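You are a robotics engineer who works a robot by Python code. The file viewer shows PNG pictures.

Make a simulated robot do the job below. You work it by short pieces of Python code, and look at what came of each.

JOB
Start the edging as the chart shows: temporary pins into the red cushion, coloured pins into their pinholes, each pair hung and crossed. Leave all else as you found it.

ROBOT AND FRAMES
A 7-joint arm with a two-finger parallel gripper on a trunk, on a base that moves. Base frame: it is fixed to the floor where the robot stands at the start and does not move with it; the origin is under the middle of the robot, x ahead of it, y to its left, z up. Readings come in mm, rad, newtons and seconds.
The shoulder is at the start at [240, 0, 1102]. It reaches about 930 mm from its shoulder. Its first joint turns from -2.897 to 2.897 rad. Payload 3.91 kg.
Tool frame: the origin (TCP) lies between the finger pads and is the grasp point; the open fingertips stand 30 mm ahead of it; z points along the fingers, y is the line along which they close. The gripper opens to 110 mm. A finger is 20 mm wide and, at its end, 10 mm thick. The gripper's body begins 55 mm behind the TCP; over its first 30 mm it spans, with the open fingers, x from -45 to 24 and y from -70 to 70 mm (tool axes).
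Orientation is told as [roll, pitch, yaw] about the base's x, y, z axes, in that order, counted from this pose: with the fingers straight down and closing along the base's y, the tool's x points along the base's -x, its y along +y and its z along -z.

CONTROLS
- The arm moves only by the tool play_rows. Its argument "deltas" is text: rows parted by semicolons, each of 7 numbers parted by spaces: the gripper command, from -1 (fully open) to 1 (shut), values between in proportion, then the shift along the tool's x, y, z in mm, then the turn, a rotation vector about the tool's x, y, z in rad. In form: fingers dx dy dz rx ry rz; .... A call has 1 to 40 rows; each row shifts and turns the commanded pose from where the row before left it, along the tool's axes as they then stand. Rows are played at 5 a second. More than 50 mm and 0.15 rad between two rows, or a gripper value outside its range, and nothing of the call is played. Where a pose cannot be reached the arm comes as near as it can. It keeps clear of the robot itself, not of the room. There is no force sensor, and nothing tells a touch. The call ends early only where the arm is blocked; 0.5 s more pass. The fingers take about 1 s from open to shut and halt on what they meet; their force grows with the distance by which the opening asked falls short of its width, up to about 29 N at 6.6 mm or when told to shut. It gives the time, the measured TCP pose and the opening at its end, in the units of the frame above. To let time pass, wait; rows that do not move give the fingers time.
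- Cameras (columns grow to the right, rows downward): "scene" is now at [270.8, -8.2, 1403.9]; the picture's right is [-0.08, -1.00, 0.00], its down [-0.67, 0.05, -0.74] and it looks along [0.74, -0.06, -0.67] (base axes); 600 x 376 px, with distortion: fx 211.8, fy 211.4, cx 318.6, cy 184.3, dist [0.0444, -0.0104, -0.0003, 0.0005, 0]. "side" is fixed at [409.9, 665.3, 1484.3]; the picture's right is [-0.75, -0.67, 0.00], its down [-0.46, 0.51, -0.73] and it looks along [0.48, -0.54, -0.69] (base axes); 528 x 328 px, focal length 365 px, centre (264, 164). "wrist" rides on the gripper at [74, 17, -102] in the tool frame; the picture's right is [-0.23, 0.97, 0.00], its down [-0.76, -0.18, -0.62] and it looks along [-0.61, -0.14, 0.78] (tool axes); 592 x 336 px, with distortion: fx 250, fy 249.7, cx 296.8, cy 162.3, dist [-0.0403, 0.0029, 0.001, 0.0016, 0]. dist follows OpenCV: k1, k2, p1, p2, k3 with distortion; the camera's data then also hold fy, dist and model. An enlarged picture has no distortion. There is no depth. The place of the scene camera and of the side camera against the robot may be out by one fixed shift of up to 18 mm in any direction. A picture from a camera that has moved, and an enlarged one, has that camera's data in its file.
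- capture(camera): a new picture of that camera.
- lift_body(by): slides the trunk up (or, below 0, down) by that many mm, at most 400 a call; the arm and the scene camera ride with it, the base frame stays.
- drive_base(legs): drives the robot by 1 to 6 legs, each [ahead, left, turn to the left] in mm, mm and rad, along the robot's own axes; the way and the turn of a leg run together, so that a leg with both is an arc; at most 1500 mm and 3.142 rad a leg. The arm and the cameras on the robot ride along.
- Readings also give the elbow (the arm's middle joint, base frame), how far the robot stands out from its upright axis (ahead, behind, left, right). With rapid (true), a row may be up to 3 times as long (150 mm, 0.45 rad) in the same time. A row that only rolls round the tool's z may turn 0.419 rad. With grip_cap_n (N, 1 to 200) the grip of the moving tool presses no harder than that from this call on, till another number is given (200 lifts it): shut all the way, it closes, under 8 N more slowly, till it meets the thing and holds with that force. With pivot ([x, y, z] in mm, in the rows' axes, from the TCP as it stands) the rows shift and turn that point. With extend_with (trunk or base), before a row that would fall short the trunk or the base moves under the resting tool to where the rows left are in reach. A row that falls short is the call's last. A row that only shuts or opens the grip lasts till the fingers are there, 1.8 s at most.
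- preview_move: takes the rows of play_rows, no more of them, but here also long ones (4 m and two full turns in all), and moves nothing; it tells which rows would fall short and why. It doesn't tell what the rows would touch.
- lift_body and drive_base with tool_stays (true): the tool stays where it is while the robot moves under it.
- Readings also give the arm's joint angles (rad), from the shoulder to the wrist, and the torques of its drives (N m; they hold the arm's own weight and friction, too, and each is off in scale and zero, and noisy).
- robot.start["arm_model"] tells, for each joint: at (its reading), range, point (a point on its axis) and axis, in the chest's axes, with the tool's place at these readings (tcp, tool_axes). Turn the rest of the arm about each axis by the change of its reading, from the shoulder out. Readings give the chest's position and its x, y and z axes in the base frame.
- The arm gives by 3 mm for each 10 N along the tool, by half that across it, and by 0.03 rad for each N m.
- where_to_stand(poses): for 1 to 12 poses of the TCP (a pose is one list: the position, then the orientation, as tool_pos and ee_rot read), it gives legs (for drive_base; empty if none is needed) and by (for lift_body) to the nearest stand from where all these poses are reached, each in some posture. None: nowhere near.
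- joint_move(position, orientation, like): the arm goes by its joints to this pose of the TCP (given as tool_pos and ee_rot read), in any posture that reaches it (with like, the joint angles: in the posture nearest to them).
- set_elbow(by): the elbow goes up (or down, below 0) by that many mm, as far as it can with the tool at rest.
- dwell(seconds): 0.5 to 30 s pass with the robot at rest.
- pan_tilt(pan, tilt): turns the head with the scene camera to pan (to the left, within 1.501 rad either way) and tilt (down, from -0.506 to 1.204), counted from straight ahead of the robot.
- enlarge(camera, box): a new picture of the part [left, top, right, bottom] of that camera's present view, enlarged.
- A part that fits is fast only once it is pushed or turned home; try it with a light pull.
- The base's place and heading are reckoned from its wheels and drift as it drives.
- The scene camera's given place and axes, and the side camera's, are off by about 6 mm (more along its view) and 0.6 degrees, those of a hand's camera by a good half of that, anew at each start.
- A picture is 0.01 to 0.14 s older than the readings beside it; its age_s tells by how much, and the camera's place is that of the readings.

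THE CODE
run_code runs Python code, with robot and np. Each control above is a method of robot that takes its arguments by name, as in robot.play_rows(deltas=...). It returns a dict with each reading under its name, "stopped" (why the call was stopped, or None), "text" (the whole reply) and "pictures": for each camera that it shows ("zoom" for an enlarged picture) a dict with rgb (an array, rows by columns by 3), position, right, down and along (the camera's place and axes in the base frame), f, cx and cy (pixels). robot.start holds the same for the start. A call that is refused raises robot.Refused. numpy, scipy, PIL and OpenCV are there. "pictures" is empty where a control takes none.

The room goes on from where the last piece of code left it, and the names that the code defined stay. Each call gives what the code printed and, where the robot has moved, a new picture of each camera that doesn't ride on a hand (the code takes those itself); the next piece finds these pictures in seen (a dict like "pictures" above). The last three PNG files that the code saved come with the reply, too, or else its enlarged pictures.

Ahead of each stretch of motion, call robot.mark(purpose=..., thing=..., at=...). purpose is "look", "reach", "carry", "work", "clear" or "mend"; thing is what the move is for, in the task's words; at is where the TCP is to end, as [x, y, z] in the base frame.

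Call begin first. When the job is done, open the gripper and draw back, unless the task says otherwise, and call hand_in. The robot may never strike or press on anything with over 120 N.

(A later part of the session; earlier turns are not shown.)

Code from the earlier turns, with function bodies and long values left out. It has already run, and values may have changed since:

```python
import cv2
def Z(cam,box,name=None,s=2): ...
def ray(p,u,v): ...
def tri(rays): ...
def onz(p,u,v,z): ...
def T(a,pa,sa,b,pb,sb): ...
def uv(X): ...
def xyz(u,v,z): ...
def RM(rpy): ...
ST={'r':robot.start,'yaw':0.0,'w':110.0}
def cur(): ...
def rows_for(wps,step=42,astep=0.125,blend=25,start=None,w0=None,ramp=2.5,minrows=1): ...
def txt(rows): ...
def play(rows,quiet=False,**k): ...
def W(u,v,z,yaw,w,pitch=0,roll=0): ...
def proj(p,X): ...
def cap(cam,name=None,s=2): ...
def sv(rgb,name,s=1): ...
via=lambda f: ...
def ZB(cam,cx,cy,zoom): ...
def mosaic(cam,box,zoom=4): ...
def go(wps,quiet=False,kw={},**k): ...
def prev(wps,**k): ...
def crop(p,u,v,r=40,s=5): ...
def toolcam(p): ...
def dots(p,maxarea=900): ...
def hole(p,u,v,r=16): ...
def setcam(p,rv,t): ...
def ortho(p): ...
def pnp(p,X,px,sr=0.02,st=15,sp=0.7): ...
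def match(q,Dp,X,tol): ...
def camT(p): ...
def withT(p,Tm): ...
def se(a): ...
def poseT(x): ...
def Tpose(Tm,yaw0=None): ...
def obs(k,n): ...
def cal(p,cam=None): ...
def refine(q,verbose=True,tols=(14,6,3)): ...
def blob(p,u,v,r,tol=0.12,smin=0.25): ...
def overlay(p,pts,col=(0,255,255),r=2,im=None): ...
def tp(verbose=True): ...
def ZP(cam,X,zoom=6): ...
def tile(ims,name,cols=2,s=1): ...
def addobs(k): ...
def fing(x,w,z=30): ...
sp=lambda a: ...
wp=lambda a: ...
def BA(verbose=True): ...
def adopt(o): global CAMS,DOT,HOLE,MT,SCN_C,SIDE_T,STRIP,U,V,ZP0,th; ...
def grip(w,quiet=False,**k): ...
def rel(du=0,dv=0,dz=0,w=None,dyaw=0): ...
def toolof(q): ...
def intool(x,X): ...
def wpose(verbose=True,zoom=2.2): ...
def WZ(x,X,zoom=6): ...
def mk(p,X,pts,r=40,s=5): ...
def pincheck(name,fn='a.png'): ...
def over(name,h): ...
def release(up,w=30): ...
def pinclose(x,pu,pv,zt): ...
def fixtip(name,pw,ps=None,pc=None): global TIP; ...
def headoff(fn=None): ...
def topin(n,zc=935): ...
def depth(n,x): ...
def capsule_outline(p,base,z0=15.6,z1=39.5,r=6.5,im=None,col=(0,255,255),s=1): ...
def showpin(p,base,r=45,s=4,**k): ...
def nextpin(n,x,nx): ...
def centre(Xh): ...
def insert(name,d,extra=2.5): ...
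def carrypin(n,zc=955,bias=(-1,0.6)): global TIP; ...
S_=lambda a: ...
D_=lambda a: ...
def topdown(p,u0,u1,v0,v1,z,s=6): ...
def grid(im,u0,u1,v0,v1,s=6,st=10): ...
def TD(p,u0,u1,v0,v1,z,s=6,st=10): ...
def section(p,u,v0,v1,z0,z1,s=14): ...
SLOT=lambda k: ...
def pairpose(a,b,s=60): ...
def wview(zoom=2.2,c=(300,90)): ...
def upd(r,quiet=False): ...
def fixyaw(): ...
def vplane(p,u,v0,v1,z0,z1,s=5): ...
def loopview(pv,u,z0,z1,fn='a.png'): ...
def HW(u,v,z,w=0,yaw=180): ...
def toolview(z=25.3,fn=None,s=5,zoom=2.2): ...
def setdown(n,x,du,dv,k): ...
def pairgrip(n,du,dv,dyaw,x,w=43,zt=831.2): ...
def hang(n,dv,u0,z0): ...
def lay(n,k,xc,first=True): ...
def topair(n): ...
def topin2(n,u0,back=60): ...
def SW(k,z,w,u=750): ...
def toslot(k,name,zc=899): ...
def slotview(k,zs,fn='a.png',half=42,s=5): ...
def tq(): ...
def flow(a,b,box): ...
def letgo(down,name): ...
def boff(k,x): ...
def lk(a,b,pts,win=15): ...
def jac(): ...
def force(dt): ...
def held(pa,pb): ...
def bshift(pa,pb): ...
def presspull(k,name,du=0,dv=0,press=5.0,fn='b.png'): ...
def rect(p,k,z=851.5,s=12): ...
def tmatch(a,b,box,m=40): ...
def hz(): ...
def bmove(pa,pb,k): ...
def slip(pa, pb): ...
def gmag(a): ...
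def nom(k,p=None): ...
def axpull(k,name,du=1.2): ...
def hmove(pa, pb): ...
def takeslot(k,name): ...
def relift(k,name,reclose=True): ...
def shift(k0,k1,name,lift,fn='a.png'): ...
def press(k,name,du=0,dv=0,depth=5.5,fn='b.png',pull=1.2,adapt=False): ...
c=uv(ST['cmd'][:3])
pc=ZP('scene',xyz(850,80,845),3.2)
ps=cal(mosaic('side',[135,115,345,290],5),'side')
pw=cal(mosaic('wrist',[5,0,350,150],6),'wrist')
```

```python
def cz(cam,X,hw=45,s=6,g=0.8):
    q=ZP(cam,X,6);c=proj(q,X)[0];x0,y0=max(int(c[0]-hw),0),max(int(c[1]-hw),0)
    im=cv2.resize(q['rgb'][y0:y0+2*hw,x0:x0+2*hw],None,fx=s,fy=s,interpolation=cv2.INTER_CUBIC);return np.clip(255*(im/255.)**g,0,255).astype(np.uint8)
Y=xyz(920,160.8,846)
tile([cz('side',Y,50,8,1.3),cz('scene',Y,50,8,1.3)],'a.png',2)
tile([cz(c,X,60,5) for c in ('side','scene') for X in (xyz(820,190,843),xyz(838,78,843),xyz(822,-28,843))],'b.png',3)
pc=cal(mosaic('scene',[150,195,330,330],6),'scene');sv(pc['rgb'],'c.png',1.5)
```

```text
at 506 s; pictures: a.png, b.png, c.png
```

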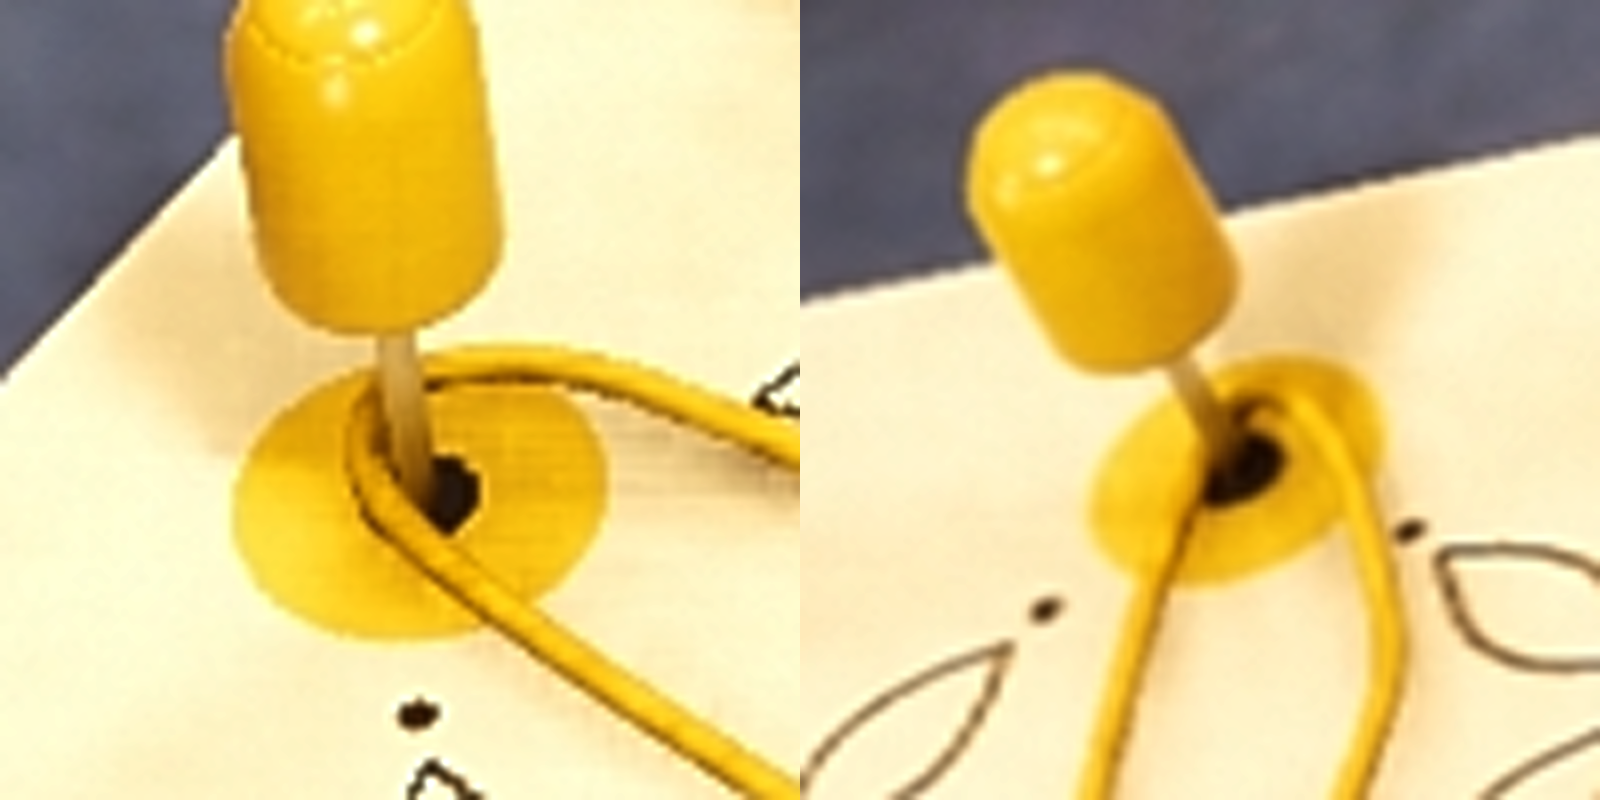

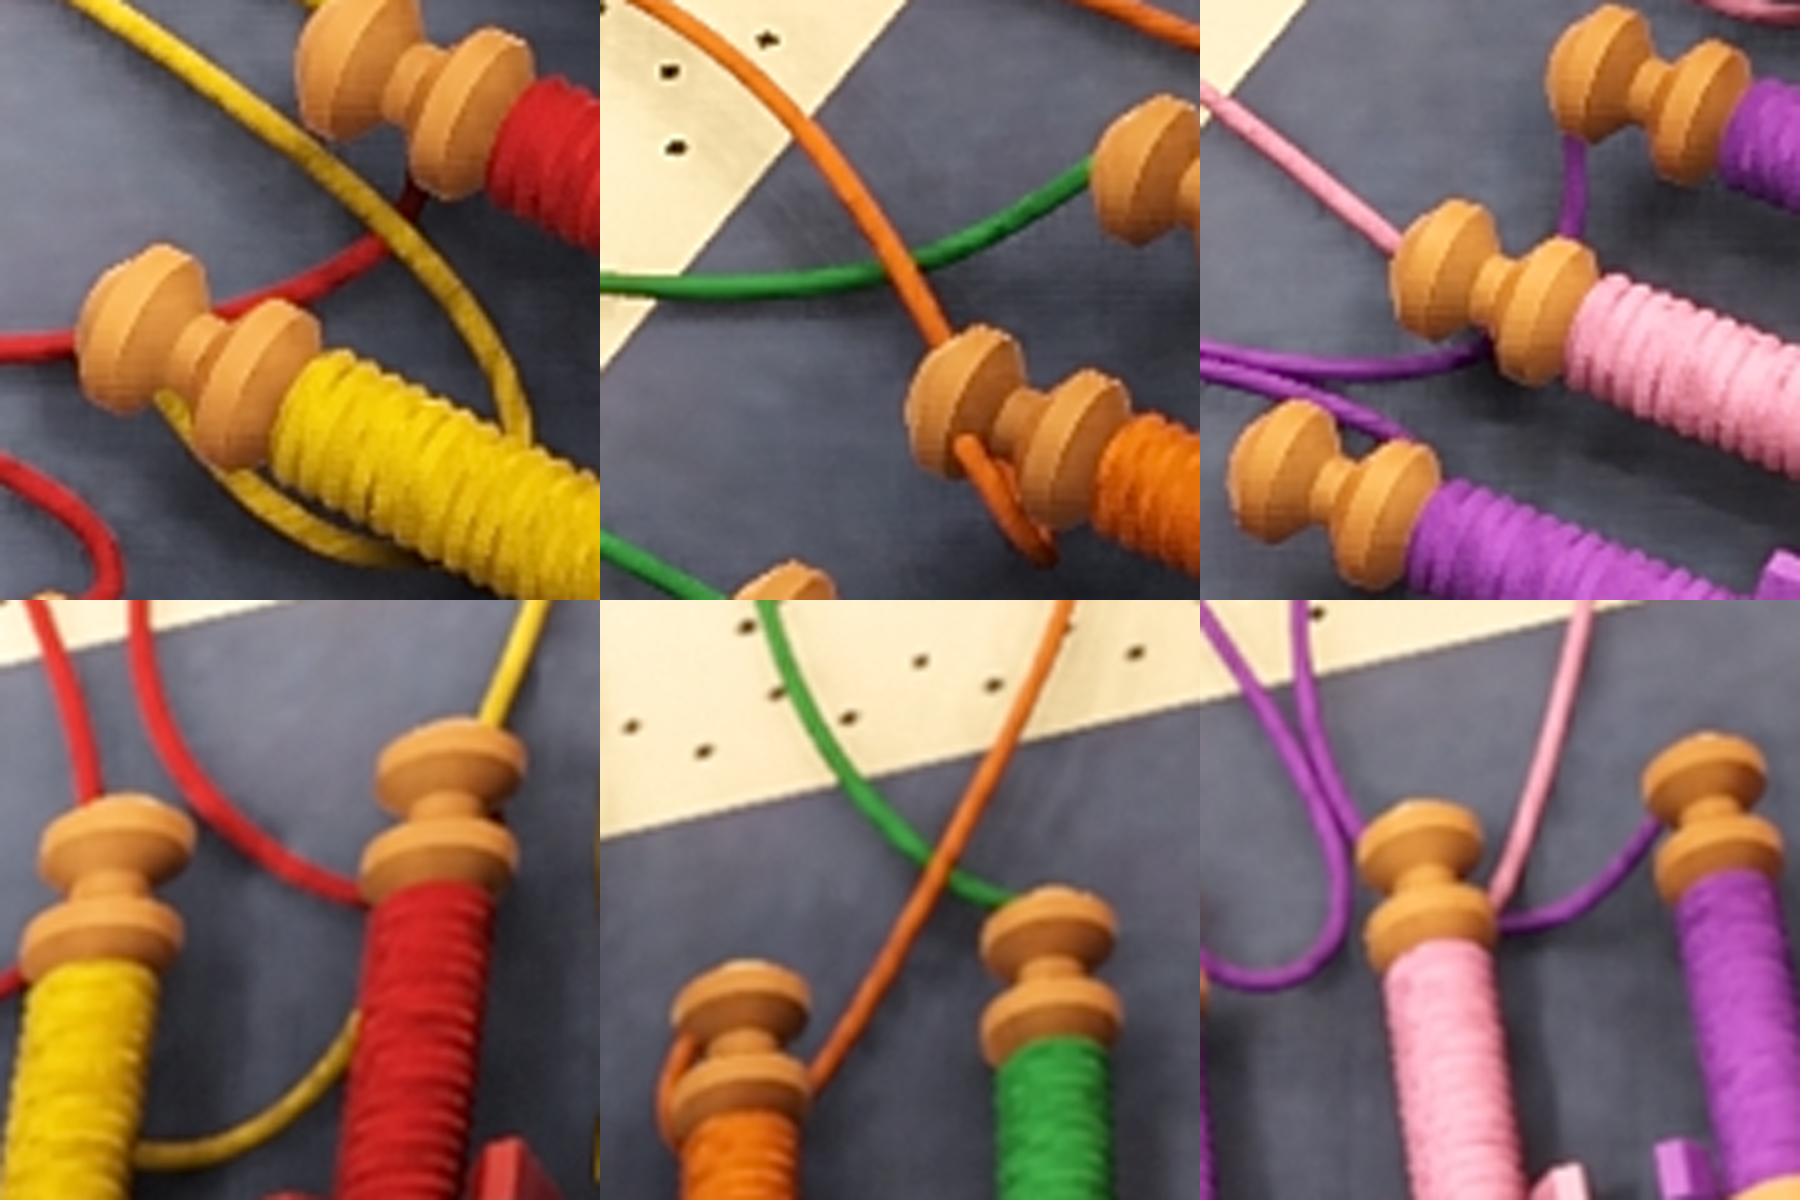

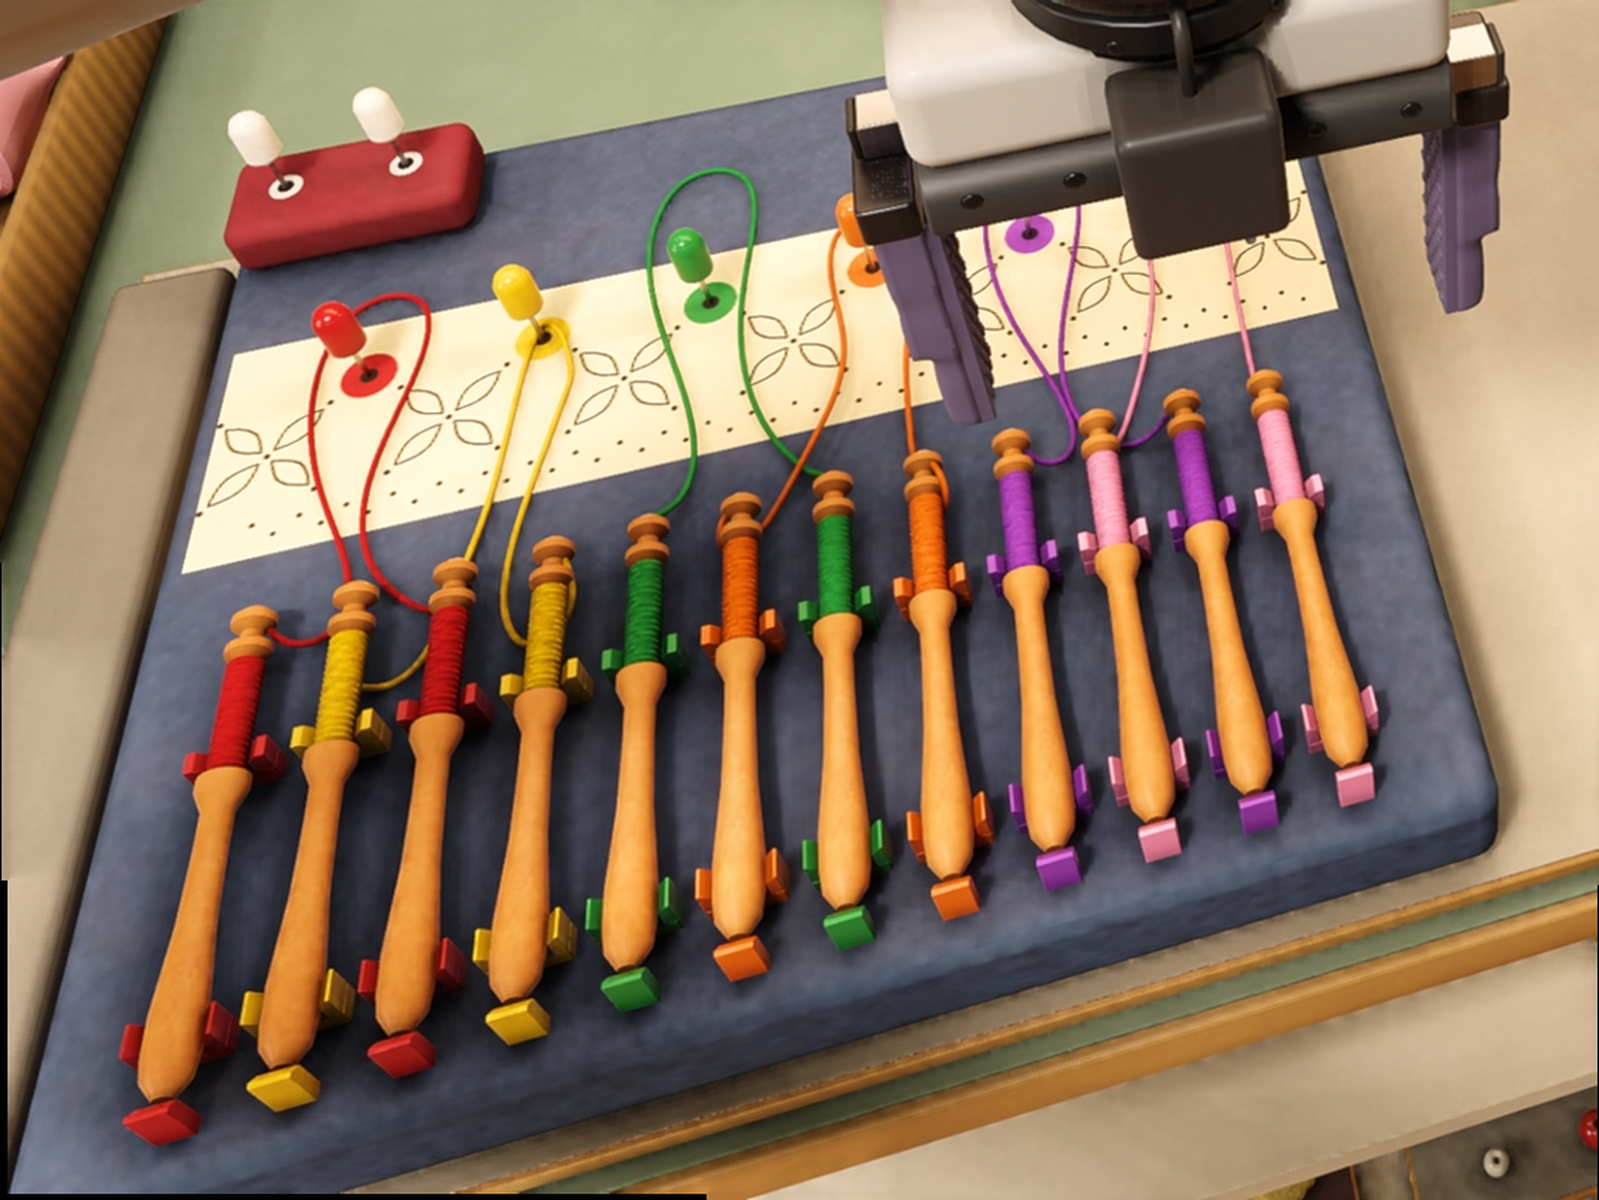

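```python
ims=[]
for i in range(6):
    v=216.87-56.06*i;q=ZP('side',xyz(920.03,v,858),6);c=proj(q,xyz(920.03,v,858))[0];s=5;x0,y0=int(c[0]-30),int(c[1]-55)
    im=cv2.resize(q['rgb'][y0:y0+110,x0:x0+60],None,fx=s,fy=s,interpolation=cv2.INTER_CUBIC)
    for z in (838.85,872): 
        P=((proj(q,xyz(920.03,v,z))[0]-[x0,y0])*s).astype(int);cv2.drawMarker(im,tuple(P),(0,255,255),cv2.MARKER_CROSS,14,1)
    cc=((proj(q,xyz(920.03,v,872))[0]-[x0,y0])*s).astype(int);rr=q['f']*6/((xyz(920.03,v,872)-q['position'])@q['along'])*s
    cv2.circle(im,tuple(cc),int(rr),(0,255,255),1);ims.append(im)
tile(ims,'a.png',6)
T=topdown(pw,685,835,-100,250,851.5,10);G=gmag(T);o=[]
for k in range(1,12):
    x=int((250-(SLOT(k)-0.5))*10)
    a=tmatch(G,np.roll(G,-280,1),(x-100,590,x+100,720),25)[0];b=tmatch(G,np.roll(G,-280,1),(x-80,1380,x+80,1470),25)[0];o.append([*(a/10),*(b/10)])
print(np.round(o,2))
```

```text
[[ 0.38 -0.02  0.43 -0.38]
 [ 0.45 -0.1  -0.02  0.02]
 [ 0.53 -0.12 -0.48  0.09]
 [ 0.28 -0.07  0.38 -0.11]
 [ 0.26 -0.03  0.42 -0.2 ]
 [ 0.31 -0.    0.27 -0.13]
 [ 0.11 -0.08 -0.04 -0.12]
 [ 0.05 -0.05  0.13 -0.29]
 [ 0.04 -0.11  0.1  -0.06]
 [ 0.1  -0.1   0.01 -0.  ]
 [ 0.03 -0.06  0.23 -0.13]]
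at 506 s; pictures: a.png
```

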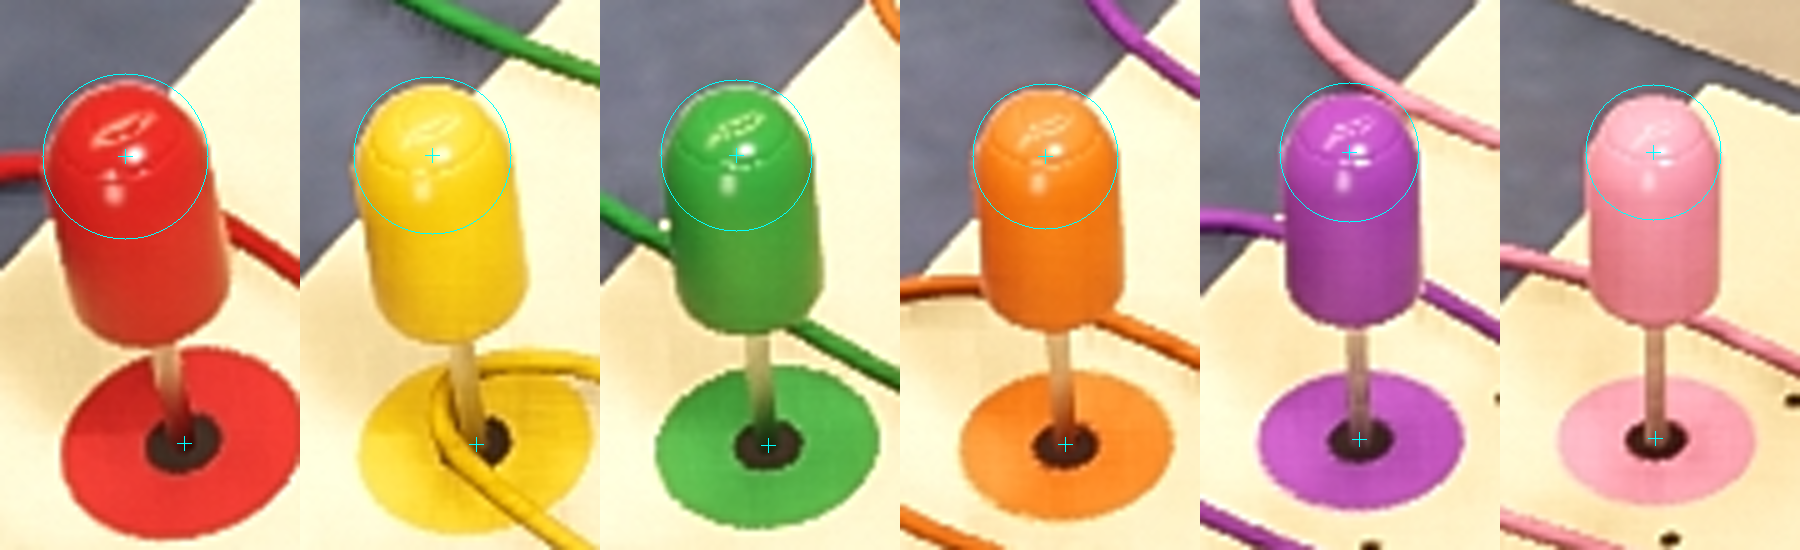

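Request:
hand_in()

```text
Handed in.
```

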